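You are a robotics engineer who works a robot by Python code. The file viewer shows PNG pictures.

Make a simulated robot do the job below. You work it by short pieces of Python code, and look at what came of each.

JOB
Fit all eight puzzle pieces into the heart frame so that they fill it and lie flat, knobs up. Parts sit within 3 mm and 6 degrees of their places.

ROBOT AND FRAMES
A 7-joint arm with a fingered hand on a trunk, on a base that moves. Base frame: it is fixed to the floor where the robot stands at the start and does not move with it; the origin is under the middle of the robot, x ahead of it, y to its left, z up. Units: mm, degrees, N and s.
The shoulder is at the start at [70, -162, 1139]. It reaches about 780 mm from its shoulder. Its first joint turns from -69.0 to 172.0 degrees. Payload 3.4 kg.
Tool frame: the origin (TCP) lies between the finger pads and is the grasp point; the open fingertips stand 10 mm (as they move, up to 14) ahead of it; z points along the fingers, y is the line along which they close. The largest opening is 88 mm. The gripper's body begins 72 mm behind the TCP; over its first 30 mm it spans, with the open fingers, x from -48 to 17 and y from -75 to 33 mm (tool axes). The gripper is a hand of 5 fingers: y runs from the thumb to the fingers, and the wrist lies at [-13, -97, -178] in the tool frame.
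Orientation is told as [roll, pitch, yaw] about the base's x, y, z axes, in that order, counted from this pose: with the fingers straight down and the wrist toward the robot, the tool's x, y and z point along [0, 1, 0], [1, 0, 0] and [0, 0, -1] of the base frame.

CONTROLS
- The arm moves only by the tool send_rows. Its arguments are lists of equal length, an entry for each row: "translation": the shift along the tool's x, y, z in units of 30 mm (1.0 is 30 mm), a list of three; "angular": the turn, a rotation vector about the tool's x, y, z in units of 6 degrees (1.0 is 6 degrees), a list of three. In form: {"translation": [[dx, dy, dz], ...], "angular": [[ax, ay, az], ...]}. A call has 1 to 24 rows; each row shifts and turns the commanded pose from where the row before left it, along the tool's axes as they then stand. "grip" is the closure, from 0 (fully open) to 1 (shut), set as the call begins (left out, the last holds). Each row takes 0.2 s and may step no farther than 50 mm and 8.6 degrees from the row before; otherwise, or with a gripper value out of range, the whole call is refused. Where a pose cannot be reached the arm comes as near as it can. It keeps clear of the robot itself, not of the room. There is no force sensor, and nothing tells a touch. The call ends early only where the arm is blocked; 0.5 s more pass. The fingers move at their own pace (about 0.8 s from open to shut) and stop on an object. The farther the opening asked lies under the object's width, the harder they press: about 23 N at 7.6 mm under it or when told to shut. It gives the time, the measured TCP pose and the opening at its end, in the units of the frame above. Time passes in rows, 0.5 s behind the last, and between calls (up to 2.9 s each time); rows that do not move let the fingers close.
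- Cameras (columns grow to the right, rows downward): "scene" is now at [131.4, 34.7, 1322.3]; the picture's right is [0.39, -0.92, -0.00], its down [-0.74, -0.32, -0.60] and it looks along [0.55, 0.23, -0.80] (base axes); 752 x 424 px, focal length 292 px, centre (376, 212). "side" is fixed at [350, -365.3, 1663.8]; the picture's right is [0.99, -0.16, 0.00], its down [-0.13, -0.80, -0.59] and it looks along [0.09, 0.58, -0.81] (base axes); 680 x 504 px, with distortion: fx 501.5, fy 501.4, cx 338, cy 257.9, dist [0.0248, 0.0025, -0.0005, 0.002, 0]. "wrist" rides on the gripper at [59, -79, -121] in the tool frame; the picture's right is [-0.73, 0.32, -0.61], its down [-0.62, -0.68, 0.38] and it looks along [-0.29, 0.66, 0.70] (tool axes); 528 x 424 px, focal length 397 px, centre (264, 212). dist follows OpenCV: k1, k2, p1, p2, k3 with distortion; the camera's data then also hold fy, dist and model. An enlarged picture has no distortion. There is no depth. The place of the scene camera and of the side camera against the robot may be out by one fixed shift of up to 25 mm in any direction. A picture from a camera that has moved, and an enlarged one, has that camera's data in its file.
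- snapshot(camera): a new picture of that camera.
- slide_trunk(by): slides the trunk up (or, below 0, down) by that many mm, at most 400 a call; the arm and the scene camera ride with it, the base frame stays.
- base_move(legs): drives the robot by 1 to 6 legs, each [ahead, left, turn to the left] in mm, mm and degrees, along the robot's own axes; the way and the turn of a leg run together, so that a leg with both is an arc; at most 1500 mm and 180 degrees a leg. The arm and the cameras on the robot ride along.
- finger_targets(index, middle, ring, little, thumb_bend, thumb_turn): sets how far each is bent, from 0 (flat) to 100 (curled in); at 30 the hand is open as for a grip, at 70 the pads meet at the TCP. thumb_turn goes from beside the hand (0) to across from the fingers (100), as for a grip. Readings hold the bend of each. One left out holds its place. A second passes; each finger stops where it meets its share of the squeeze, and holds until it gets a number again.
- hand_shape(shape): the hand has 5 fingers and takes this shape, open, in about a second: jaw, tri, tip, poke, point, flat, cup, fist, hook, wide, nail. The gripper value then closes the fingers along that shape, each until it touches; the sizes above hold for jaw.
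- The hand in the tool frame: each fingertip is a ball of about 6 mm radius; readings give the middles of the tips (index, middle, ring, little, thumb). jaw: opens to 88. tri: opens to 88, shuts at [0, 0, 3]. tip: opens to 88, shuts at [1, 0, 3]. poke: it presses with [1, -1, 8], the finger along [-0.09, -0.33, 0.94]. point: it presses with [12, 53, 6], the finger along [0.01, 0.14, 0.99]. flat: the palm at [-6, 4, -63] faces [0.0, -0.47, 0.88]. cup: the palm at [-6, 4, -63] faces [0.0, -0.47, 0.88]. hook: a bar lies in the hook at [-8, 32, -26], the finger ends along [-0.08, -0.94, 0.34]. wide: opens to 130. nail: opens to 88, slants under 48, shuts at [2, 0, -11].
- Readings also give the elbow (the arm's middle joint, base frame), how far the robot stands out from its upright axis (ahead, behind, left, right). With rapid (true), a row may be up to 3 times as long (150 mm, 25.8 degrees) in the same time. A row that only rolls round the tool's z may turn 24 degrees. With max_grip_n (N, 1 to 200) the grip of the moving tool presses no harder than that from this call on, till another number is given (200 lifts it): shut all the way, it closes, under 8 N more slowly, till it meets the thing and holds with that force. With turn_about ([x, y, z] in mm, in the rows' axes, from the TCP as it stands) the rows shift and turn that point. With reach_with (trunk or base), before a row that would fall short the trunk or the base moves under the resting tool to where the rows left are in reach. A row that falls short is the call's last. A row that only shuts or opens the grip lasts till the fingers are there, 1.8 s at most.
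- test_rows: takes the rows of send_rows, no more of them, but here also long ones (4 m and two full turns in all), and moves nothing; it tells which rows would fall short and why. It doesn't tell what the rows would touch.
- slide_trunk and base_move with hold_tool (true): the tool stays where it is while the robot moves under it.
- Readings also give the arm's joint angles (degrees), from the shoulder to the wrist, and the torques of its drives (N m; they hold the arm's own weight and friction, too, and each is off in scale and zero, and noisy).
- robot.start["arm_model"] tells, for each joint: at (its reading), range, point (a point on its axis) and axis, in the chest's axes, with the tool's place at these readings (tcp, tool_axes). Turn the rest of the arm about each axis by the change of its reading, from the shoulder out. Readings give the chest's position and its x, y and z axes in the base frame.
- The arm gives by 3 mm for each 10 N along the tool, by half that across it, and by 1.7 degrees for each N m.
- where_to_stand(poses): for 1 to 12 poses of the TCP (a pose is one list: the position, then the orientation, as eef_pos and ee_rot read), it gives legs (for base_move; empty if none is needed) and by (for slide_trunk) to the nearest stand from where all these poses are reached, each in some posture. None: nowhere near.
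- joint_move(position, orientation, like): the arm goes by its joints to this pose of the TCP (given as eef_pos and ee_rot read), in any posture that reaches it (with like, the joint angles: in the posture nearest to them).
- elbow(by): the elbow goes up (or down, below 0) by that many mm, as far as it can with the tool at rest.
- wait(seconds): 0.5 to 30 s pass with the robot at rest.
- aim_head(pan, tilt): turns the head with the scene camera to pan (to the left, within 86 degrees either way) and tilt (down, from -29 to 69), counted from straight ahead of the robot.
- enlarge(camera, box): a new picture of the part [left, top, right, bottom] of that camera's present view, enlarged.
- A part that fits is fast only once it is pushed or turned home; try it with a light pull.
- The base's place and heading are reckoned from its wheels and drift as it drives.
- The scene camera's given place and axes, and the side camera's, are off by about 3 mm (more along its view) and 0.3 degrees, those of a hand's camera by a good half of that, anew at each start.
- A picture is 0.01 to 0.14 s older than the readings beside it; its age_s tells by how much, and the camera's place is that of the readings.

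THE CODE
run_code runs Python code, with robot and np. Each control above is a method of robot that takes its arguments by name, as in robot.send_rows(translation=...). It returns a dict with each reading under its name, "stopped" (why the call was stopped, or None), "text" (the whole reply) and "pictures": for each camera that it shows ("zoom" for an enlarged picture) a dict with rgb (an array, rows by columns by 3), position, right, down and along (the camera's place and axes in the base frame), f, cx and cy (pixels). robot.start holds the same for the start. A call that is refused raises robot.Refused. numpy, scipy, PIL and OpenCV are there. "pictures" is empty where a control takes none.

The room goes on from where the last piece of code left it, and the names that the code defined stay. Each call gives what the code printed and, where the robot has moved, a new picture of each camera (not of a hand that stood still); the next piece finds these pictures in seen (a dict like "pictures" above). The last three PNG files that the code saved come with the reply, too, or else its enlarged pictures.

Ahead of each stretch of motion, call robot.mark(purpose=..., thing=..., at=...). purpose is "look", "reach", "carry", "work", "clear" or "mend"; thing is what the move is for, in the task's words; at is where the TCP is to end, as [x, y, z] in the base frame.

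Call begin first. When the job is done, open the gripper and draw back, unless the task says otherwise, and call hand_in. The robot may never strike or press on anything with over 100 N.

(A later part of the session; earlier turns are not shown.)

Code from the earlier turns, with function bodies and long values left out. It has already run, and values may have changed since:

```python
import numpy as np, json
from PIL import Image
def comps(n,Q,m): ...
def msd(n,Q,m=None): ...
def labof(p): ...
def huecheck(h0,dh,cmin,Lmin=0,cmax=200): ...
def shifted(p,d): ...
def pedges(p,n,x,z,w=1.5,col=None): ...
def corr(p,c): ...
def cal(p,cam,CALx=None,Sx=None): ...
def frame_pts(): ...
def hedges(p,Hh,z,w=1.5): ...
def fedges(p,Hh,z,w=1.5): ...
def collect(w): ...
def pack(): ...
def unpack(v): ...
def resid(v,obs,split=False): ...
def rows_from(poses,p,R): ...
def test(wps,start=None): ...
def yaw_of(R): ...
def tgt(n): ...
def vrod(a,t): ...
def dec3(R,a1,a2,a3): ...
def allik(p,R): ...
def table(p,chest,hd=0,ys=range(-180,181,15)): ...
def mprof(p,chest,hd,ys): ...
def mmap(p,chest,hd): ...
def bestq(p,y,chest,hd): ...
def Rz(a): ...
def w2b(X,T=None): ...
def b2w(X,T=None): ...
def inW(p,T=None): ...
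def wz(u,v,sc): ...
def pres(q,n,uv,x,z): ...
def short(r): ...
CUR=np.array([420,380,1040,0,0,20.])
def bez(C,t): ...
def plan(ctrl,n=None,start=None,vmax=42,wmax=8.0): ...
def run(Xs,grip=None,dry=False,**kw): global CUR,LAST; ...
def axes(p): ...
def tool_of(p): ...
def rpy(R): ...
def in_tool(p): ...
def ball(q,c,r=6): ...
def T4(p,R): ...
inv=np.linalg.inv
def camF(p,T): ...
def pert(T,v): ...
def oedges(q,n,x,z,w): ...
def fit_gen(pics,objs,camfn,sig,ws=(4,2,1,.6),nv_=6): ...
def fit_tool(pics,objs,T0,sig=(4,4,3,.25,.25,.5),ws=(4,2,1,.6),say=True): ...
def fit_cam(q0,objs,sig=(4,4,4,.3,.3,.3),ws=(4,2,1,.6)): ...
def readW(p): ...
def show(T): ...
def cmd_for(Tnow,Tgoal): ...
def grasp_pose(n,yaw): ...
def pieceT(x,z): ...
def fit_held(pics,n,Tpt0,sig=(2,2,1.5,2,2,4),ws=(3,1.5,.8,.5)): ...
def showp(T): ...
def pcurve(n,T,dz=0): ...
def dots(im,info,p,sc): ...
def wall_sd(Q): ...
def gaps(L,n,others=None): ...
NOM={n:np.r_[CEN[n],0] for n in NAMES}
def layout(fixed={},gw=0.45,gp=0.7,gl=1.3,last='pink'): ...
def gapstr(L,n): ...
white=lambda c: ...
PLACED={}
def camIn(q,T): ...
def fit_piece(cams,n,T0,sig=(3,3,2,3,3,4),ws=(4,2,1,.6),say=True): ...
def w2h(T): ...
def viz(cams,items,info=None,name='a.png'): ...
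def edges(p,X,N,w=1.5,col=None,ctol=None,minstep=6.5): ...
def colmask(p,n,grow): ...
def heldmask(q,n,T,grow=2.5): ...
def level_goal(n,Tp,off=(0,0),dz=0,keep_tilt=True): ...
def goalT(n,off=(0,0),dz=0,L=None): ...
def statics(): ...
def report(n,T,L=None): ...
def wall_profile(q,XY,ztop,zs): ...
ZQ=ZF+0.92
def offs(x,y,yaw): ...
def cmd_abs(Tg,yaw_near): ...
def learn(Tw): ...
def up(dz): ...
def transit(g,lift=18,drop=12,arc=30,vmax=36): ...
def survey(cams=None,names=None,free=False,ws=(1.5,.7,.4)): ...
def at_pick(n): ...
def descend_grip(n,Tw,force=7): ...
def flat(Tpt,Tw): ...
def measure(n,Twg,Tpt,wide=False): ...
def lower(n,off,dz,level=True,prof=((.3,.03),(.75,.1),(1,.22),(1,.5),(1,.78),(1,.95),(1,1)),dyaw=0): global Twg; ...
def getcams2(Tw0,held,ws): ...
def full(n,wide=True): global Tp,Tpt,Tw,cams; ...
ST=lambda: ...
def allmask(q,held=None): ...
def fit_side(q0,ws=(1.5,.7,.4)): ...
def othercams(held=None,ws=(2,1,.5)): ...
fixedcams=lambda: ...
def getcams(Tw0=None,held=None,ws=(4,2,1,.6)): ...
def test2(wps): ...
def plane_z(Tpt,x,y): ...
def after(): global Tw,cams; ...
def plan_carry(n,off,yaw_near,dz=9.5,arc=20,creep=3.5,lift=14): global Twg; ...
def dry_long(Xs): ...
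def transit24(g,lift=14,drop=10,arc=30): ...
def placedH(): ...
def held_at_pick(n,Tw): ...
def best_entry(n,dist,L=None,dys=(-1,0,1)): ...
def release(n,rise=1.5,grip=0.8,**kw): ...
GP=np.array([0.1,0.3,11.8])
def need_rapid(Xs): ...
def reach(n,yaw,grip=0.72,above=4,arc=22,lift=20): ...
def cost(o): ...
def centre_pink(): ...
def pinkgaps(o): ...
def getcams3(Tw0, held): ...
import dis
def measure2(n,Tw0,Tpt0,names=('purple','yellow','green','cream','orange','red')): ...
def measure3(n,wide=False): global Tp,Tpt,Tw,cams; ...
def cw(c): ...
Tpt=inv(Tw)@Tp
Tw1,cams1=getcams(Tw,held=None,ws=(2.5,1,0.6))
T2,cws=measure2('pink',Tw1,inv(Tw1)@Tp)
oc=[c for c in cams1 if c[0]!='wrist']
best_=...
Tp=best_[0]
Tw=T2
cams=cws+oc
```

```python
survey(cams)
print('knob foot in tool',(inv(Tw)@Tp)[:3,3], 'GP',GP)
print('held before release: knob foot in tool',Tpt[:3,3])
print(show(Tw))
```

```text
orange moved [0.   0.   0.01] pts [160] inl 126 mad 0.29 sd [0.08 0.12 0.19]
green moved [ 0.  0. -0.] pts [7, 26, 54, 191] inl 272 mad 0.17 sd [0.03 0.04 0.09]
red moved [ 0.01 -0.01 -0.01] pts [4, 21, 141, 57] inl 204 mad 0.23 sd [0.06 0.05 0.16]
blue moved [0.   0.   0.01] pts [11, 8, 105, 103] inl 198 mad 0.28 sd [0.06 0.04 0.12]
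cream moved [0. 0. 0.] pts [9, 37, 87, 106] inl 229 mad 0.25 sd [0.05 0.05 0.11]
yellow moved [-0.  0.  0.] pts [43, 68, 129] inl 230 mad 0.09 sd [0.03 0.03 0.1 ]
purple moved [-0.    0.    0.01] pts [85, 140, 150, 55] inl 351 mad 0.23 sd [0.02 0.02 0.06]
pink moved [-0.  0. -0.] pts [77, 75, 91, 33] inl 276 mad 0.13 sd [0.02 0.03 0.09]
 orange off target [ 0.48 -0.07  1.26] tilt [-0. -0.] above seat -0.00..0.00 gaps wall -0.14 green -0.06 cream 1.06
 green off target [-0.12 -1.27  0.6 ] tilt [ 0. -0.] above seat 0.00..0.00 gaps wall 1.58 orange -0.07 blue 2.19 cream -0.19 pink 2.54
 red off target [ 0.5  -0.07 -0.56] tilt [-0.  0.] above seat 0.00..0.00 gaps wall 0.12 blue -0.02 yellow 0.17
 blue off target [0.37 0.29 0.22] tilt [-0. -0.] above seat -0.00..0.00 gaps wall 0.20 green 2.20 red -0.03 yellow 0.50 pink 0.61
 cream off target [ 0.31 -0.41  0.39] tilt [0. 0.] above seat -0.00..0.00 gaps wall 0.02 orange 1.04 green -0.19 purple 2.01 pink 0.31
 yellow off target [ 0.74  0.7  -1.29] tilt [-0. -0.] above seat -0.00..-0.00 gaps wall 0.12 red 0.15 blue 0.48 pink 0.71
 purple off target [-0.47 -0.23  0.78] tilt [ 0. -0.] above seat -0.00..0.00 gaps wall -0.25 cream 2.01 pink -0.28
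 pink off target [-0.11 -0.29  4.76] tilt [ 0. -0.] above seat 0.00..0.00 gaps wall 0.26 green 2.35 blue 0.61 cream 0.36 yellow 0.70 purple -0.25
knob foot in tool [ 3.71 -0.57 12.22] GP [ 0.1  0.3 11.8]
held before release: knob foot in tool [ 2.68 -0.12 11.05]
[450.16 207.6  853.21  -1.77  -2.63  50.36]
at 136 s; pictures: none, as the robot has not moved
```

```python
kf=np.array([2.5,-0.1,11.4])
Tg=T4(Tp[:3,3]-Tw[:3,:3]@kf,Tw[:3,:3])
g=cmd_for(Tw,Tg); print(g-CUR)
robot.mark(purpose='mend',thing='pink puzzle piece (turn it straight)',at=[float(v) for v in g[:3]])
c0=CUR.copy()
r=run([c0+(g-c0)*0.7,g])
r=run([CUR.copy(),CUR.copy()],grip=1,max_grip_n=3)
print(r['fingertips']); Twg=Tg
```

```text
[-1.19  0.43 -0.88  0.    0.    0.  ]
cmd [448.76 204.12 854.51  -1.55  -2.68  50.21] got [450.1, 205.1, 855.7] [-1.7, -2.5, 50.2] w 20.5 t 136.8 stop None
cmd [448.76 204.12 854.51  -1.55  -2.68  50.21] got [450.1, 205.2, 855.7] [-1.7, -2.5, 50.2] w 5.1 t 138.3 stop None
[[7.9, 7.9, 3.2], [-6.9, 7.2, 3.6], [-20.6, -6.7, -49.9], [-30.9, -5.8, -55.2], [0.6, -11.2, 1.5]]
at 138 s; pictures: scene, wrist, side
```

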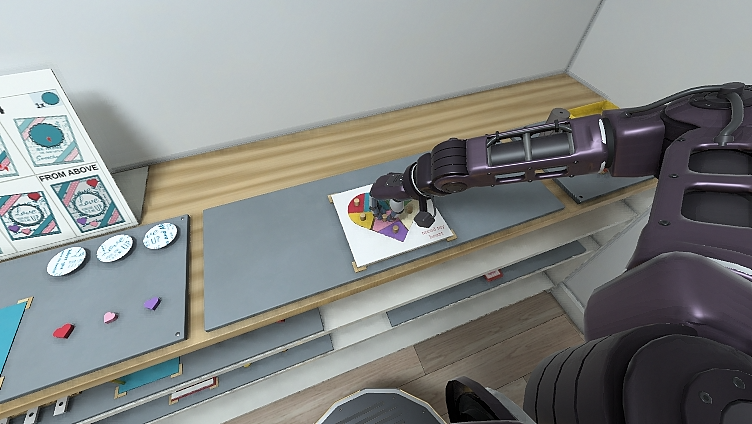

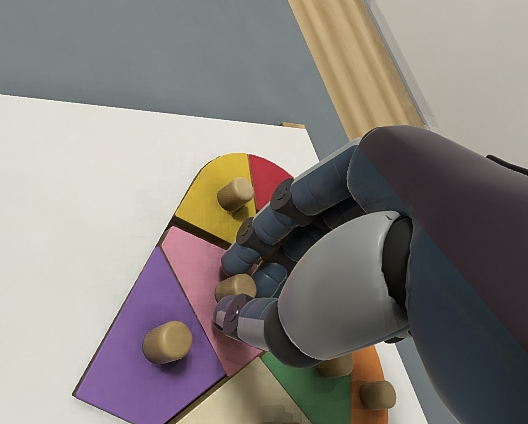

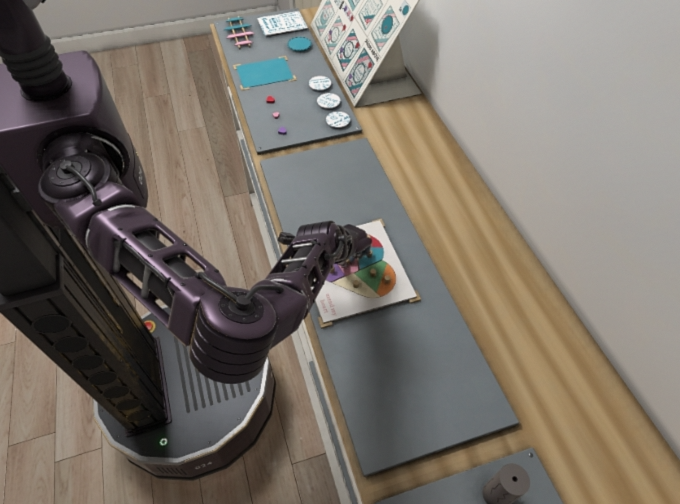

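```python
def look_pink(Tw0,Tp0,dys=(0,-2,-4,2)):
    global Tw,Tp,Tpt,cams
    Tw1,cams1=getcams(Tw0,held=None,ws=(2.5,1,0.6))
    T2,cws=measure2('pink',Tw1,inv(Tw1)@Tp0)
    oc=[c for c in cams1 if c[0]!='wrist']
    best_=None
    for dy in dys:
        T0_=pieceT(np.r_[Tp0[:2,3],showp(Tp0)[5]+dy],ZQ)
        rr=fit_piece(cws+oc,'pink',T0_,ws=(2.0,1.0,0.6,0.4),say=False)
        if best_ is None or rr[1]['inl']>best_[1]['inl']: best_=rr
    Tp=best_[0]; Tw=T2; cams=cws+oc; Tpt=inv(Tw)@Tp
    print(best_[1]['inl'],round(best_[1]['mad'],3),best_[1]['sd'])
    PLACED['pink']=np.r_[Tp[:2,3],showp(Tp)[5]]
    survey(cams)
    print('free fit:'); report('pink',Tp); print('knob foot in tool',Tpt[:3,3])
    viz(cams,[('pink',Tp)]+[(k,pieceT(v,ZQ)) for k,v in PLACED.items() if k!='pink'])
look_pink(Twg,Tp)
```

```text
wrist 95 / 96 mad 0.05 sd [2.67 1.79 1.82 0.15 0.18 0.14] vs plan [0.01 0.63 0.35] vs read rot [ 0.02 -0.   -0.09]
  scene 187 / 190 mad 0.04 moved [-0.67 -0.22 -0.01]
  side: frame shift [-0.    0.1   0.02] sd [0.04 0.05 0.04] 190 / 191 mad 0.03
 wrist2 553 / 669 mad 0.19 sd [0.03 0.02 0.07 0.05 0.05 0.03] vs first [-0.13 -0.29  0.11]
293 0.076 [0.07 0.03 0.08 0.19 0.2  0.15]
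orange moved [0.   0.01 0.  ] pts [161] inl 127 mad 0.30 sd [0.08 0.13 0.19]
green moved [-0.03 -0.02 -0.06] pts [14, 34, 33, 191] inl 259 mad 0.22 sd [0.03 0.04 0.09]
red moved [ 0.03 -0.   -0.06] pts [5, 24, 141, 59] inl 206 mad 0.22 sd [0.06 0.05 0.15]
blue moved [0.15 0.04 0.17] pts [107, 106] inl 182 mad 0.23 sd [0.07 0.04 0.13]
cream moved [ 0.18 -0.21 -0.1 ] pts [17, 38, 89, 99] inl 221 mad 0.27 sd [0.05 0.04 0.1 ]
yellow moved [-0.    0.02 -0.  ] pts [45, 70, 133] inl 243 mad 0.10 sd [0.03 0.03 0.1 ]
purple moved [-0.01  0.01  0.16] pts [88, 139, 150, 65] inl 377 mad 0.33 sd [0.02 0.02 0.06]
pink moved [ 0.11  0.05 -0.44] pts [93, 85, 77, 39] inl 290 mad 0.12 sd [0.02 0.03 0.06]
 orange off target [ 0.49 -0.06  1.26] tilt [-0. -0.] above seat -0.00..0.00 gaps wall -0.13 green -0.10 cream 1.10
 green off target [-0.15 -1.3   0.54] tilt [ 0. -0.] above seat 0.00..0.00 gaps wall 1.62 orange -0.11 blue 2.07 cream -0.26 pink 1.16
 red off target [ 0.53 -0.08 -0.62] tilt [-0.  0.] above seat 0.00..0.00 gaps wall 0.10 blue -0.20 yellow 0.22
 blue off target [0.52 0.31 0.39] tilt [-0.  0.] above seat 0.00..0.00 gaps wall 0.09 green 2.10 red -0.21 yellow 0.58 pink 2.24
 cream off target [ 0.46 -0.65  0.3 ] tilt [0. 0.] above seat 0.00..0.00 gaps wall -0.06 orange 1.09 green -0.26 purple 2.19 pink 0.44
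 yellow off target [ 0.74  0.72 -1.3 ] tilt [-0. -0.] above seat -0.00..0.00 gaps wall 0.11 red 0.21 blue 0.55 pink 3.80
 purple off target [-0.48 -0.22  0.94] tilt [ 0. -0.] above seat -0.00..-0.00 gaps wall -0.30 cream 2.18 pink -0.02
 pink off target [-1.08 -1.65 -0.16] tilt [ 0. -0.] above seat 0.00..0.00 gaps wall 1.37 green 1.17 blue 2.29 cream 0.44 yellow 3.77 purple -0.02
free fit:
 pink off target [-1.2  -1.69  0.28] tilt [ 0.59 -0.47] above seat -0.31..0.53 gaps wall 1.26 green 1.25 blue 2.48 cream 0.43 yellow 3.73 purple 0.04
knob foot in tool [ 1.84 -1.92 11.9 ]
at 138 s; pictures: a.png
```

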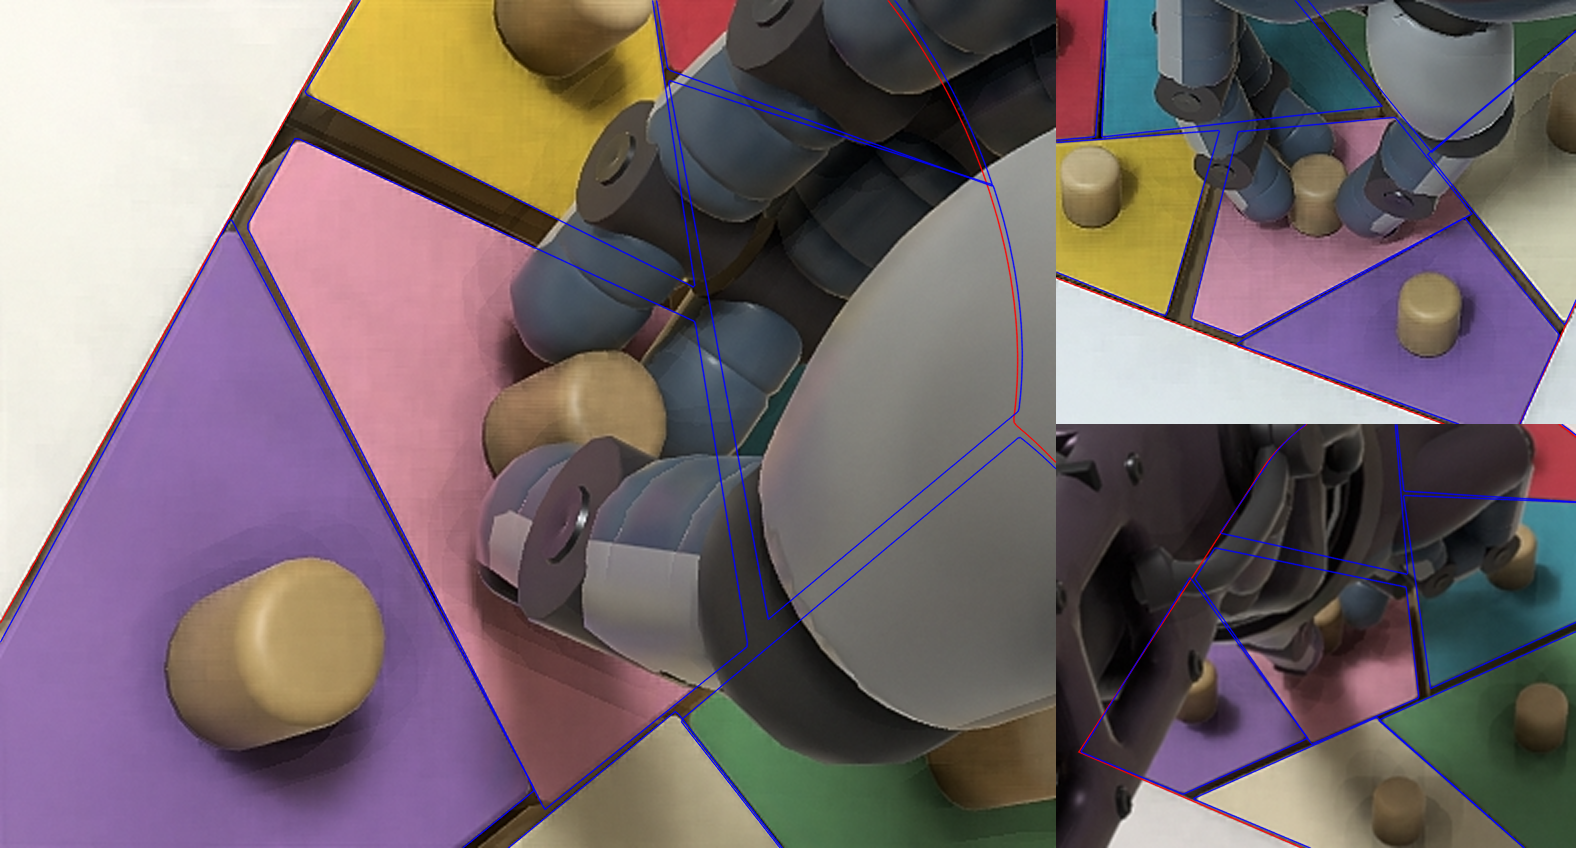

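```python
r=lower('pink',(0.35,0.2),0.3,level=False,prof=((.35,.8),(.75,1),(.95,1),(1,1)),dyaw=-0.3)
print(CUR)
```

```text
move [ 1.25  2.08  0.22 -0.    0.   -0.58]
cmd [450.   206.2  854.73  -1.55  -2.68  49.63] got [450.7, 206.3, 855.2] [-1.5, -2.5, 49.7] w 6.3 t 139.3 stop None
[93.6, 66.6, -119.9, 119.8, 54.5, -30.3, 31.4] [[6.9, 7.8, 3.3], [-6.9, 7.2, 3.6], [-21.3, -5.3, -50.8], [-30.9, -5.8, -55.2], [0.8, -10.9, 2.1]]
[450.   206.2  854.73  -1.55  -2.68  49.63]
at 139 s; pictures: scene, wrist, side
```

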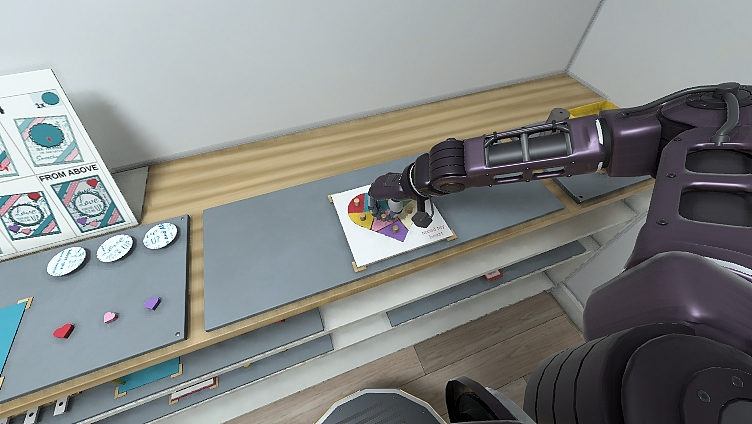

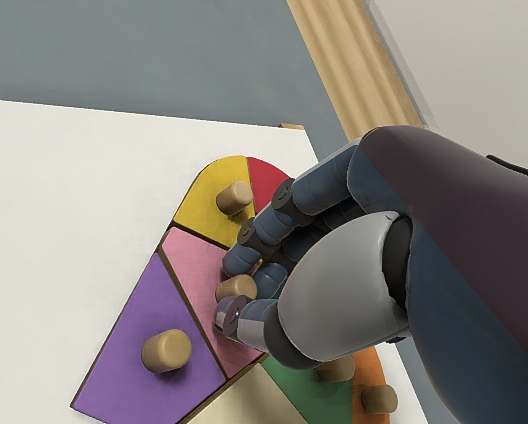

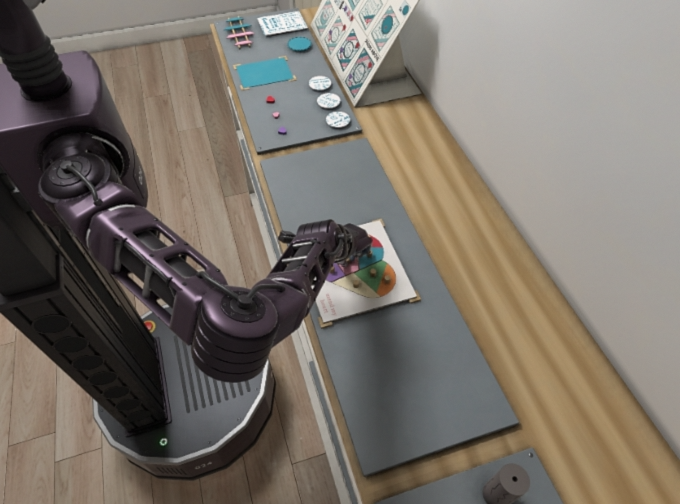

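```python
look_pink(Twg,Twg@Tpt,dys=(0,-2,2))
```

```text
wrist 95 / 95 mad 0.05 sd [2.67 1.76 1.83 0.15 0.19 0.13] vs plan [-0.47  0.04 -0.37] vs read rot [-0.01  0.04 -0.06]
  scene 189 / 189 mad 0.04 moved [-0.72 -0.31 -0.11]
  side: frame shift [-0.    0.1   0.02] sd [0.04 0.05 0.04] 185 / 192 mad 0.03
 wrist2 496 / 573 mad 0.24 sd [0.04 0.02 0.08 0.04 0.07 0.03] vs first [ 0.32  0.13 -0.28]
286 0.065 [0.07 0.03 0.08 0.19 0.2  0.15]
orange moved [0.   0.   0.02] pts [160] inl 126 mad 0.31 sd [0.08 0.13 0.19]
green moved [-0.01 -0.01  0.01] pts [12, 31, 33, 191] inl 253 mad 0.20 sd [0.03 0.04 0.09]
red moved [-0.07  0.05  0.08] pts [6, 26, 140, 58] inl 211 mad 0.22 sd [0.06 0.05 0.15]
blue moved [-0.04 -0.   -0.09] pts [100, 107] inl 175 mad 0.28 sd [0.07 0.04 0.13]
cream moved [0.05 0.02 0.05] pts [9, 34, 63, 97] inl 173 mad 0.24 sd [0.06 0.05 0.13]
yellow moved [-0.01  0.01 -0.04] pts [45, 72, 130] inl 239 mad 0.10 sd [0.03 0.03 0.1 ]
purple moved [-0.   -0.02 -0.13] pts [83, 125, 150, 69] inl 393 mad 0.14 sd [0.02 0.02 0.05]
pink moved [ 0.06  0.03 -0.22] pts [82, 88, 78, 38] inl 286 mad 0.08 sd [0.02 0.03 0.06]
 orange off target [ 0.49 -0.05  1.29] tilt [-0. -0.] above seat -0.00..0.00 gaps wall -0.13 green -0.10 cream 1.03
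 green off target [-0.17 -1.3   0.55] tilt [ 0. -0.] above seat 0.00..0.00 gaps wall 1.63 orange -0.11 blue 2.15 cream -0.31 pink 2.38
 red off target [ 0.46 -0.01 -0.54] tilt [-0.  0.] above seat 0.00..0.00 gaps wall 0.11 blue -0.07 yellow 0.12
 blue off target [0.48 0.31 0.3 ] tilt [-0. -0.] above seat -0.00..0.00 gaps wall 0.11 green 2.17 red -0.08 yellow 0.59 pink 1.21
 cream off target [ 0.51 -0.64  0.34] tilt [ 0. -0.] above seat 0.00..0.00 gaps wall -0.02 orange 1.01 green -0.31 purple 2.22 pink 1.86
 yellow off target [ 0.73  0.73 -1.33] tilt [-0. -0.] above seat -0.00..0.00 gaps wall 0.10 red 0.10 blue 0.56 pink 1.96
 purple off target [-0.48 -0.24  0.81] tilt [ 0. -0.] above seat 0.00..0.00 gaps wall -0.28 cream 2.21 pink 1.22
 pink off target [ 0.12 -0.02 -0.91] tilt [ 0. -0.] above seat 0.00..0.00 gaps wall 1.11 green 2.41 blue 1.28 cream 1.83 yellow 1.95 purple 1.22
free fit:
 pink off target [ 0.05 -0.05 -0.69] tilt [ 0.2  -0.26] above seat -0.09..0.28 gaps wall 1.07 green 2.44 blue 1.38 cream 1.81 yellow 1.95 purple 1.25
knob foot in tool [ 1.59 -2.32 11.46]
at 139 s; pictures: a.png
```

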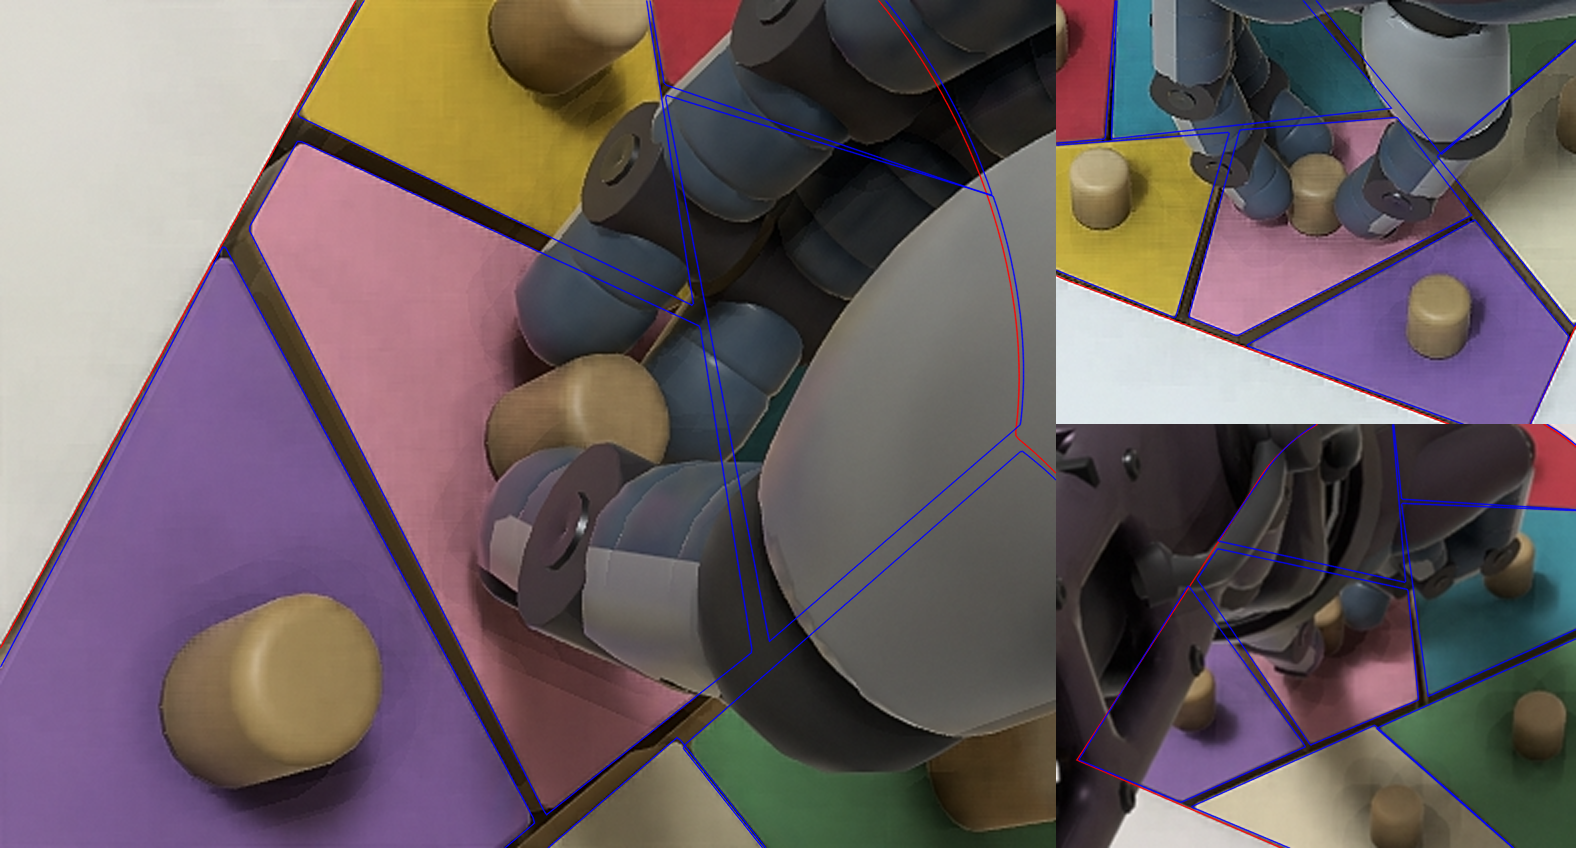

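```python
robot.mark(purpose='clear',thing='pink puzzle piece',at=[float(v) for v in CUR[:3]])
r=run([CUR.copy(),CUR.copy()],grip=0.76)
print(r['fingertips'])
```

```text
cmd [450.   206.2  854.73  -1.55  -2.68  49.63] got [450.7, 206.5, 855.0] [-1.5, -2.5, 49.7] w 21.2 t 140.8 stop None
[[7.8, 17.7, 2.8], [-6.6, 16.7, 3.9], [-21.3, -5.7, -47.2], [-30.2, -6.1, -52.8], [-0.3, -17.5, 2.5]]
at 141 s; pictures: scene, wrist, side
```

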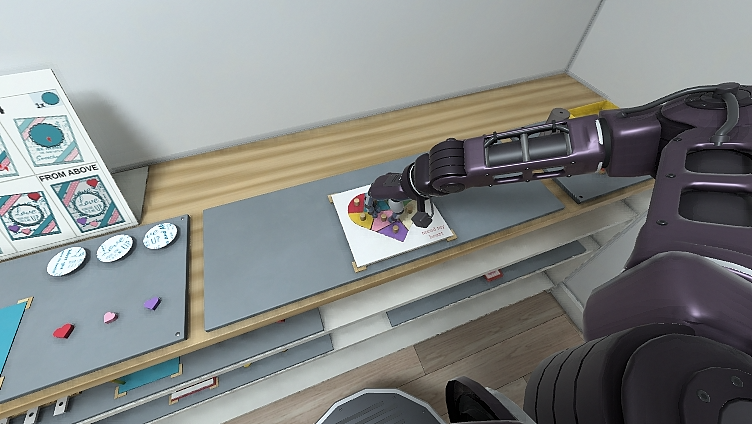

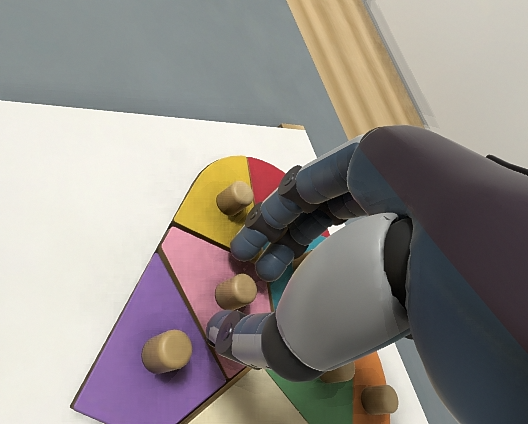

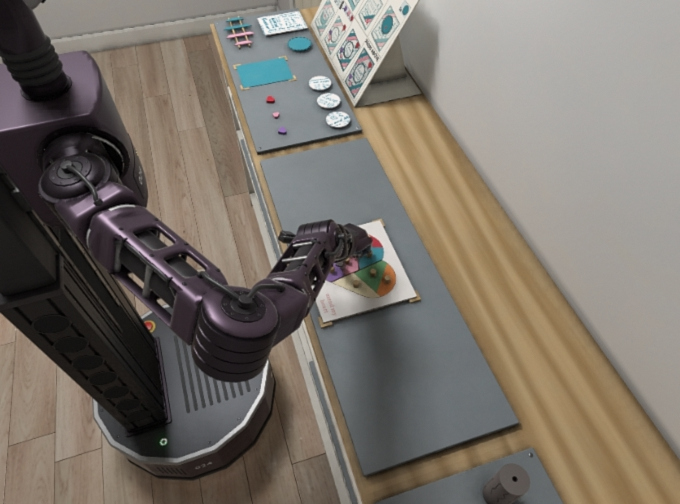

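```python
look_pink(Tw,Tp,dys=(0,-2,2))
c0=CUR.copy()
X1=[c0+np.array([0,0,dz,0,0,0]) for dz in (5,15,30)]
end=np.array([330,120,985,0,0,25.])
st=X1[-1]
X2=[]
for s_ in (0.08,0.22,0.4,0.58,0.75,0.89,0.97,1.0):
    b_=s_**1.5; zz=1-(1-s_)**1.5
    X2.append(np.r_[st[:2]+(end[:2]-st[:2])*b_,st[2]+(end[2]-st[2])*zz,st[3:]+(end[3:]-st[3:])*b_])
print(np.round(np.array(X2),1))
print(run(X1+X2,dry=True))
```

```text
wrist 95 / 95 mad 0.04 sd [2.68 1.76 1.83 0.15 0.19 0.13] vs plan [-0.16  0.18 -0.03] vs read rot [-0.01  0.05 -0.05]
  scene 189 / 189 mad 0.05 moved [-0.64 -0.28 -0.01]
  side: frame shift [-0.    0.1   0.02] sd [0.04 0.05 0.04] 185 / 192 mad 0.03
 wrist2 476 / 557 mad 0.20 sd [0.03 0.02 0.06 0.04 0.05 0.02] vs first [ 0.16  0.01 -0.1 ]
267 0.079 [0.06 0.05 0.09 0.17 0.13 0.15]
orange moved [-0.   -0.01 -0.01] pts [160] inl 126 mad 0.29 sd [0.08 0.12 0.19]
green moved [-0.02  0.03 -0.05] pts [8, 26, 29, 191] inl 245 mad 0.20 sd [0.03 0.04 0.09]
red moved [ 0.04 -0.03  0.01] pts [12, 23, 141, 58] inl 216 mad 0.20 sd [0.06 0.05 0.14]
blue moved [-0.08 -0.05 -0.07] pts [16, 8, 75, 111] inl 175 mad 0.26 sd [0.05 0.05 0.12]
cream moved [ 0.02 -0.04 -0.05] pts [12, 35, 58, 100] inl 172 mad 0.26 sd [0.06 0.05 0.11]
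yellow moved [ 0.01 -0.   -0.06] pts [39, 67, 118] inl 218 mad 0.09 sd [0.03 0.03 0.1 ]
purple moved [ 0.    0.   -0.03] pts [78, 123, 150, 61] inl 362 mad 0.17 sd [0.02 0.02 0.05]
pink moved [ 0.1   0.07 -0.12] pts [73, 72, 84, 37] inl 266 mad 0.11 sd [0.02 0.03 0.09]
 orange off target [ 0.49 -0.07  1.28] tilt [-0. -0.] above seat -0.00..0.00 gaps wall -0.14 green -0.09 cream 1.05
 green off target [-0.18 -1.27  0.49] tilt [ 0. -0.] above seat 0.00..0.00 gaps wall 1.63 orange -0.10 blue 2.12 cream -0.30 pink 2.57
 red off target [ 0.5  -0.05 -0.53] tilt [-0.  0.] above seat 0.00..0.00 gaps wall 0.10 blue 0.01 yellow 0.12
 blue off target [0.39 0.27 0.23] tilt [-0. -0.] above seat 0.00..0.00 gaps wall 0.18 green 2.14 red 0.01 yellow 0.54 pink 1.43
 cream off target [ 0.52 -0.69  0.3 ] tilt [0. 0.] above seat 0.00..0.00 gaps wall -0.09 orange 1.04 green -0.30 purple 2.24 pink 2.16
 yellow off target [ 0.73  0.73 -1.39] tilt [-0. -0.] above seat 0.00..0.00 gaps wall 0.09 red 0.10 blue 0.52 pink 1.91
 purple off target [-0.48 -0.24  0.78] tilt [ 0. -0.] above seat 0.00..0.00 gaps wall -0.27 cream 2.24 pink 1.01
 pink off target [-0.13  0.19 -0.95] tilt [-0. -0.] above seat 0.00..0.00 gaps wall 0.79 green 2.60 blue 1.49 cream 2.10 yellow 1.90 purple 1.01
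free fit:
 pink off target [-0.24  0.13 -0.83] tilt [ 0.05 -0.17] above seat 0.08..0.27 gaps wall 0.74 green 2.60 blue 1.60 cream 2.07 yellow 1.97 purple 0.95
knob foot in tool [ 1.77 -2.54 11.23]
[[447.3 204.3 896.5  -1.5  -2.6  49.1]
 [437.6 197.3 915.9  -1.4  -2.4  47.1]
 [419.6 184.4 938.4  -1.2  -2.   43.4]
 [397.  168.1 957.7  -0.9  -1.5  38.8]
 [372.1 150.2 972.5  -0.5  -0.9  33.6]
 [349.2 133.8 981.3  -0.2  -0.4  29. ]
 [335.4 123.8 984.5  -0.1  -0.1  26.1]
 [330.  120.  985.    0.    0.   25. ]]
would fall short: row 9, 10, 11 (row 9: joint 4 at its end (1 is at the shoulder); short by 29.0 mm and 5.0 degrees; the last pose is in reach with the trunk moved by -150.0 mm; with reach_with the ro
at 141 s; pictures: scene, wrist, side, a.png
```

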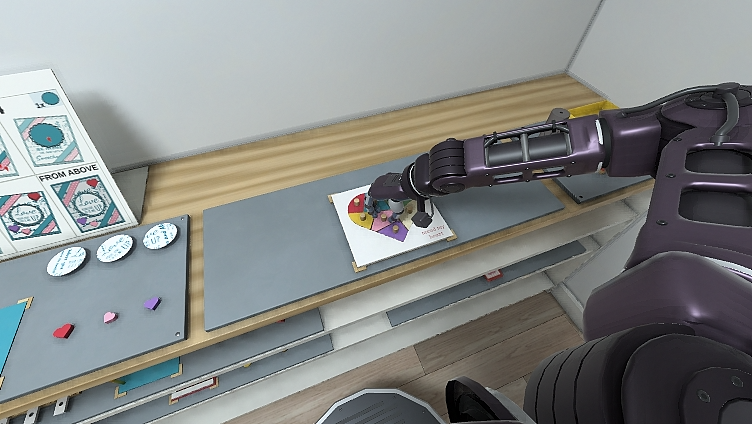

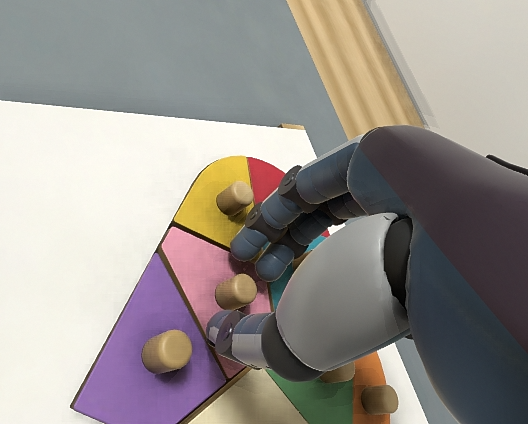

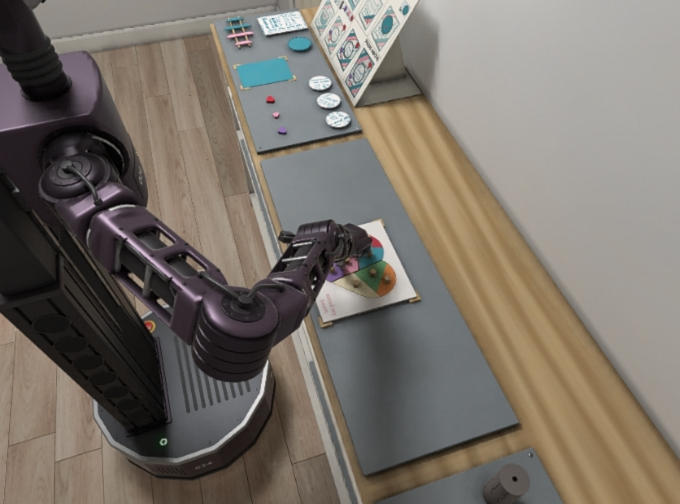

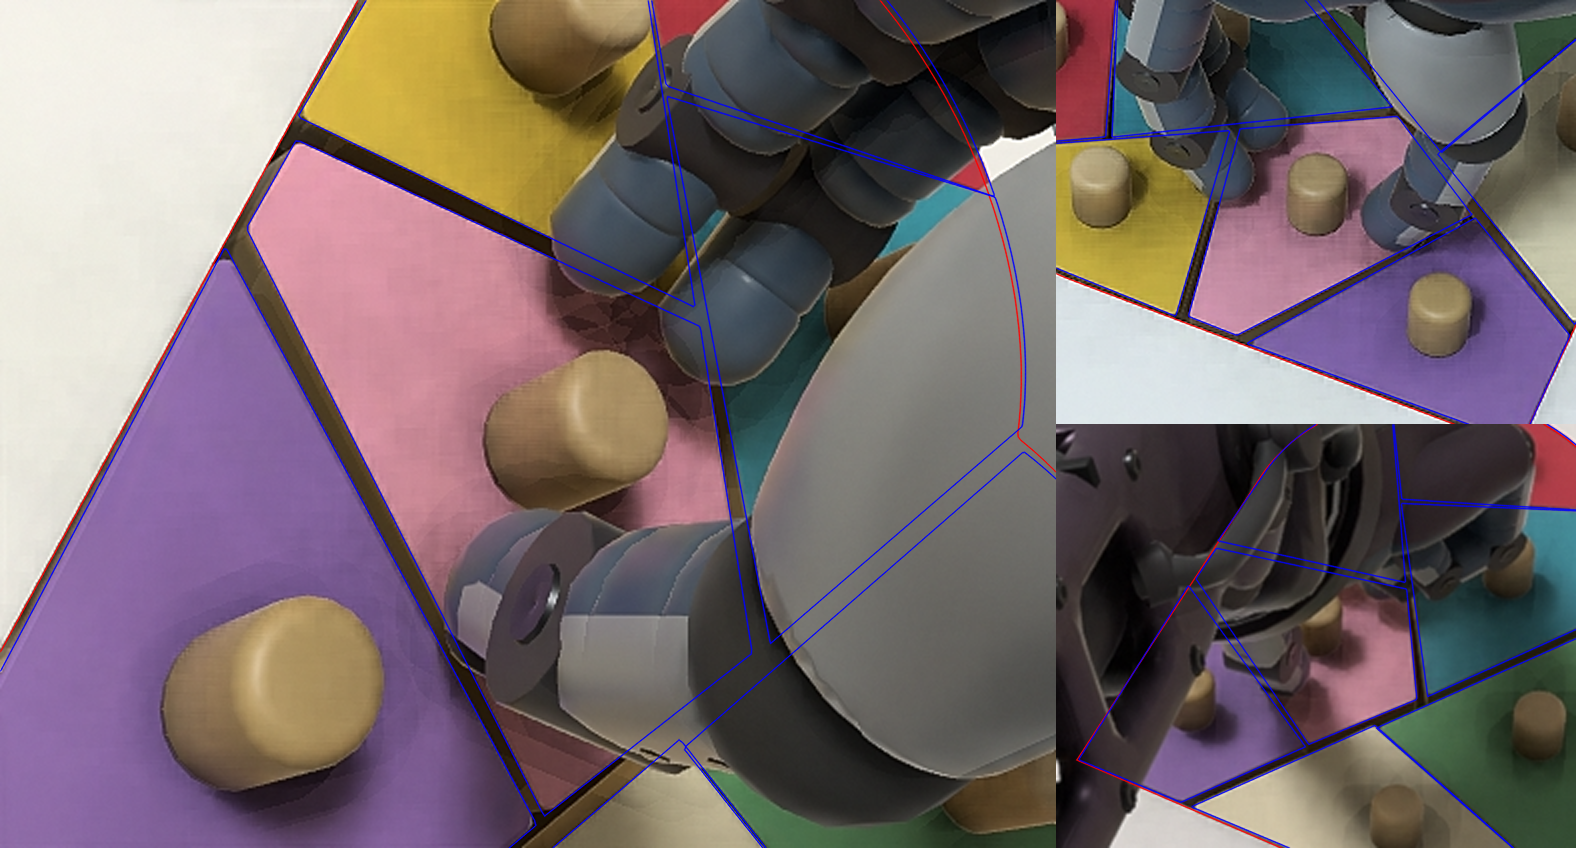

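```python
def retreat(end,ss=(0.08,0.2,0.34,0.48,0.62,0.75,0.86,0.94,0.985,1.0)):
    st=X1[-1]; X2=[]
    for s_ in ss:
        b_=s_**1.4; zz=1-(1-s_)**1.8
        X2.append(np.r_[st[:2]+(end[:2]-st[:2])*b_,st[2]+(end[2]-st[2])*zz,st[3:]+(end[3:]-st[3:])*b_])
    return X2
for end in ([420,400,970,0,0,50.],[400,390,975,0,0,55.]):
    X2=retreat(np.array(end)); print(end); run(X1+X2,dry=True)
print(np.round(np.array(X2),1))
```

```text
[420, 400, 970, 0, 0, 50.0]
[400, 390, 975, 0, 0, 55.0]
[[448.5 211.6 897.3  -1.5  -2.6  49.8]
 [444.8 225.5 914.6  -1.4  -2.4  50.2]
 [439.  246.8 932.3  -1.2  -2.1  50.8]
 [432.1 272.  947.2  -1.   -1.7  51.6]
 [424.4 300.3 959.2  -0.8  -1.3  52.4]
 [416.6 329.1 967.6  -0.5  -0.9  53.2]
 [409.5 355.  972.4  -0.3  -0.5  54. ]
 [404.1 374.7 974.4  -0.1  -0.2  54.6]
 [401.  386.2 975.   -0.   -0.1  54.9]
 [400.  390.  975.    0.    0.   55. ]]
at 141 s; pictures: scene, wrist, side
```

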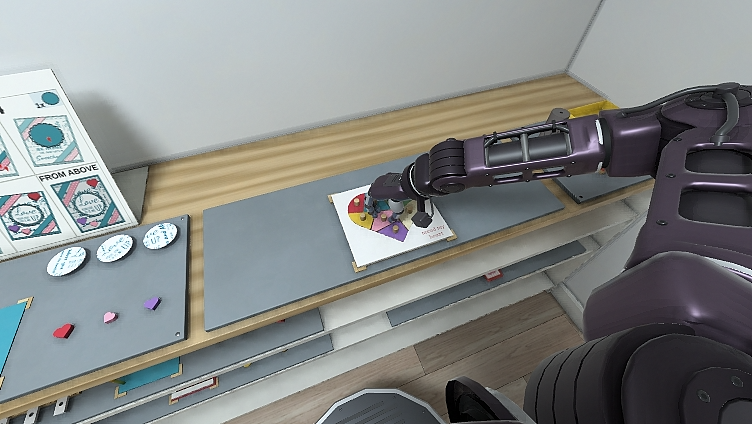

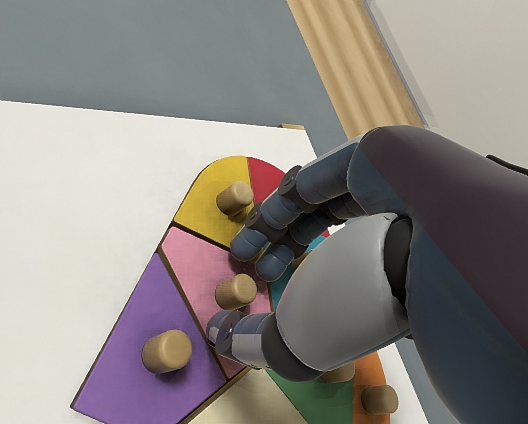

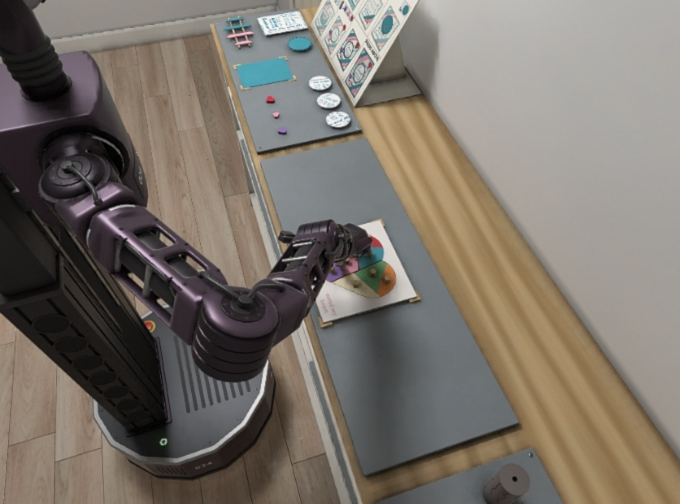

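```python
X2=retreat(np.array([420,400,970,0,0,50.]))
t_=run(X1+X2,dry=True); print(t_)
if 'every row is in reach' in str(t_):
    robot.mark(purpose='clear',thing='heart frame with all eight puzzle pieces',at=[420,400,970])
    r=run(X1)
    r=run(X2,grip=0.0,max_grip_n=200)
    print(CUR)
```

```text
every row is in reach
cmd [450.   206.2  884.73  -1.55  -2.68  49.63] got [449.6, 206.5, 884.0] [-1.6, -2.5, 49.6] w 21.2 t 141.8 stop None
cmd [420. 400. 970.   0.   0.  50.] got [421.9, 400.2, 970.3] [0.0, 0.0, 50.2] w 82.5 t 144.2 stop None
[420. 400. 970.   0.   0.  50.]
at 144 s; pictures: scene, wrist, side
```

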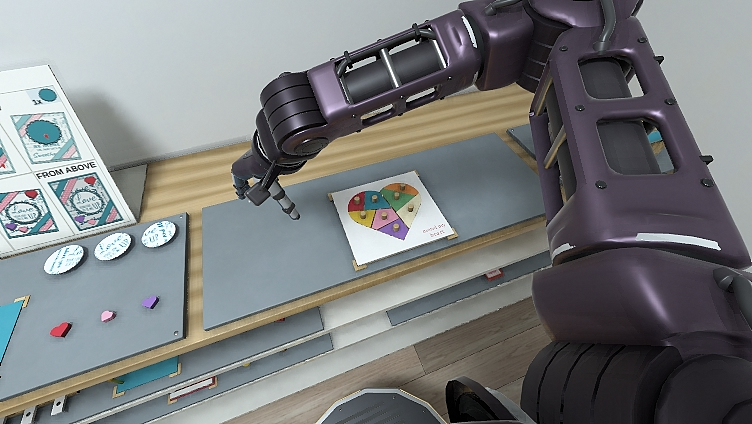

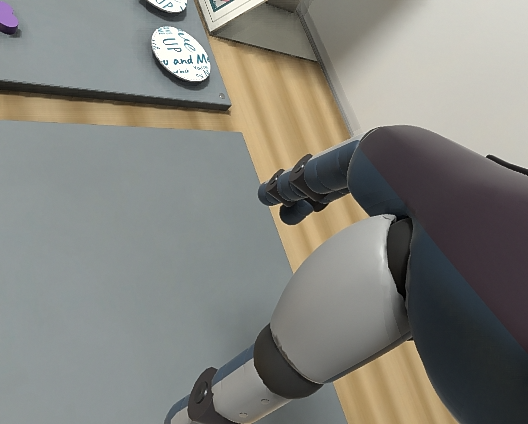

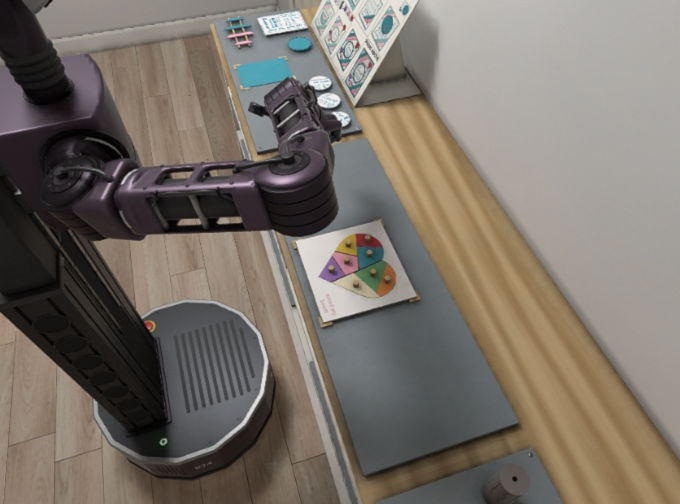

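```python
cams=othercams()
survey(cams)
print('--- free fits (height and tilt)')
for n in PLACED:
    rr=fit_piece(cams,n,pieceT(PLACED[n],ZQ),ws=(1.2,0.7,0.4),say=False)
    print(n,rr[1]['inl'],'mad %.2f'%rr[1]['mad'],end=' | '); report(n,rr[0])
print('--- against nominal places')
PH=placedH()
for n in PH:
    d=PH[n]-np.array(NOM[n]); print(n,'%.2f mm  %.2f deg'%(np.hypot(*d[:2]),d[2]))
za=robot.enlarge(camera='scene',box=[322,160,462,275])['pictures']['zoom']['rgb']
zb=robot.enlarge(camera='side',box=[285,210,430,330])['pictures']['zoom']['rgb']
Image.fromarray(za).save('fin_scene.png'); Image.fromarray(zb).save('fin_side.png')
```

```text
scene 274 / 274 mad 0.04 moved [-0.65 -0.48  0.05]
  side: frame shift [-0.05  0.11  0.02] sd [0.03 0.04 0.03] 310 / 310 mad 0.08
orange moved [-0.42 -0.32 -0.73] pts [154, 166] inl 295 mad 0.30 sd [0.06 0.1  0.11]
green moved [-0.01 -0.16  0.03] pts [185, 191] inl 372 mad 0.16 sd [0.03 0.04 0.08]
red moved [-0.14  0.06  0.12] pts [142, 132] inl 256 mad 0.31 sd [0.06 0.05 0.14]
blue moved [-0.07 -0.03 -0.05] pts [171, 170] inl 278 mad 0.35 sd [0.05 0.04 0.12]
cream moved [-0.35  0.2   0.  ] pts [208, 208] inl 378 mad 0.28 sd [0.06 0.04 0.06]
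yellow moved [-0.   -0.01  0.03] pts [147, 155] inl 301 mad 0.08 sd [0.03 0.04 0.1 ]
purple moved [-0.05 -0.08 -0.13] pts [150, 150] inl 288 mad 0.19 sd [0.03 0.04 0.12]
pink moved [-0.02 -0.01  0.07] pts [148, 148] inl 291 mad 0.10 sd [0.03 0.04 0.12]
 orange off target [ 0.03 -0.32  0.55] tilt [ 0. -0.] above seat -0.00..0.00 gaps wall -0.00 green 0.15 cream 0.63
 green off target [-0.21 -1.42  0.52] tilt [-0. -0.] above seat 0.00..0.00 gaps wall 1.73 orange 0.15 blue 2.30 cream -0.22 pink 2.74
 red off target [ 0.37  0.03 -0.41] tilt [-0. -0.] above seat 0.00..0.00 gaps wall 0.16 blue 0.17 yellow -0.05
 blue off target [0.32 0.25 0.18] tilt [-0. -0.] above seat 0.00..0.00 gaps wall 0.24 green 2.31 red 0.17 yellow 0.50 pink 1.40
 cream off target [ 0.21 -0.44  0.3 ] tilt [0. 0.] above seat 0.00..0.00 gaps wall -0.00 orange 0.62 green -0.22 purple 1.91 pink 1.86
 yellow off target [ 0.73  0.71 -1.36] tilt [-0. -0.] above seat 0.00..0.00 gaps wall 0.11 red -0.07 blue 0.47 pink 1.91
 purple off target [-0.54 -0.31  0.65] tilt [ 0. -0.] above seat 0.00..0.00 gaps wall -0.33 cream 1.91 pink 1.14
 pink off target [-0.15  0.18 -0.88] tilt [-0. -0.] above seat 0.00..0.00 gaps wall 0.78 green 2.77 blue 1.45 cream 1.83 yellow 1.90 purple 1.15
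--- free fits (height and tilt)
orange 287 mad 0.20 |  orange off target [-0.08 -0.47  0.72] tilt [ 0.12 -0.53] above seat -0.30..0.34 gaps wall -0.22 green 0.03 cream 0.49
green 371 mad 0.15 |  green off target [-0.22 -1.37  0.61] tilt [-0.32 -0.27] above seat -0.09..0.42 gaps wall 1.71 orange 0.16 blue 2.27 cream -0.24 pink 2.71
red 273 mad 0.11 |  red off target [ 0.19 -0.04 -0.66] tilt [-1.15 -0.88] above seat -0.45..0.62 gaps wall 0.34 blue -0.10 yellow -0.12
blue 298 mad 0.21 |  blue off target [0.08 0.23 0.3 ] tilt [-0.11 -0.67] above seat -0.01..0.67 gaps wall 0.50 green 2.26 red 0.22 yellow 0.22 pink 1.17
cream 407 mad 0.14 |  cream off target [ 0.21 -0.59  0.34] tilt [0.86 0.89] above seat -0.27..0.67 gaps wall -0.13 orange 0.65 green -0.15 purple 2.09 pink 2.00
yellow 299 mad 0.09 |  yellow off target [ 0.7   0.7  -1.37] tilt [-0.05 -0.01] above seat 0.03..0.07 gaps wall 0.09 red -0.05 blue 0.50 pink 1.89
purple 291 mad 0.18 |  purple off target [-0.58 -0.33  0.68] tilt [ 0.02 -0.23] above seat -0.04..0.20 gaps wall -0.37 cream 1.90 pink 1.17
pink 291 mad 0.13 |  pink off target [-0.23  0.16 -0.73] tilt [-0.01 -0.45] above seat -0.06..0.41 gaps wall 0.72 green 2.80 blue 1.55 cream 1.83 yellow 1.91 purple 1.14
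--- against nominal places
orange 0.59 mm  0.83 deg
green 1.87 mm  0.81 deg
red 0.67 mm  -0.18 deg
blue 0.87 mm  1.03 deg
cream 1.13 mm  0.56 deg
yellow 1.50 mm  -1.42 deg
purple 1.04 mm  0.60 deg
pink 0.07 mm  -0.93 deg
at 144 s; pictures: fin_scene.png, fin_side.png
```

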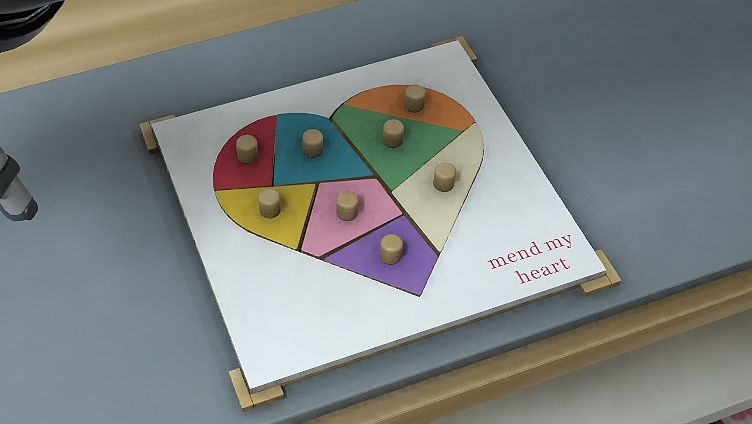

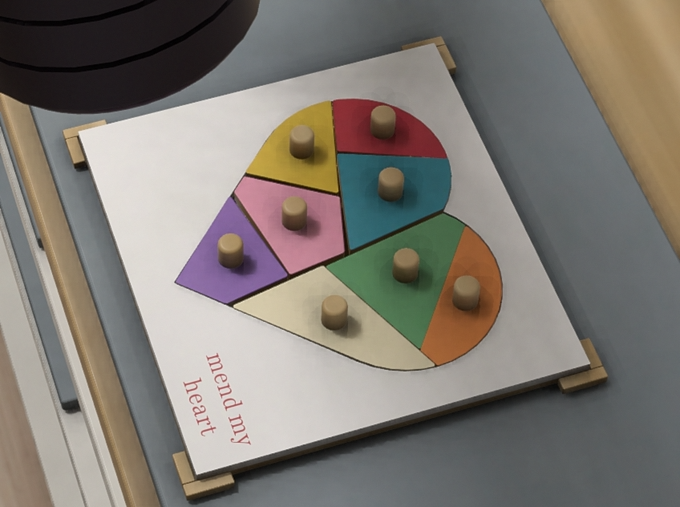

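Request:
hand_in()

```text
Handed in.
```

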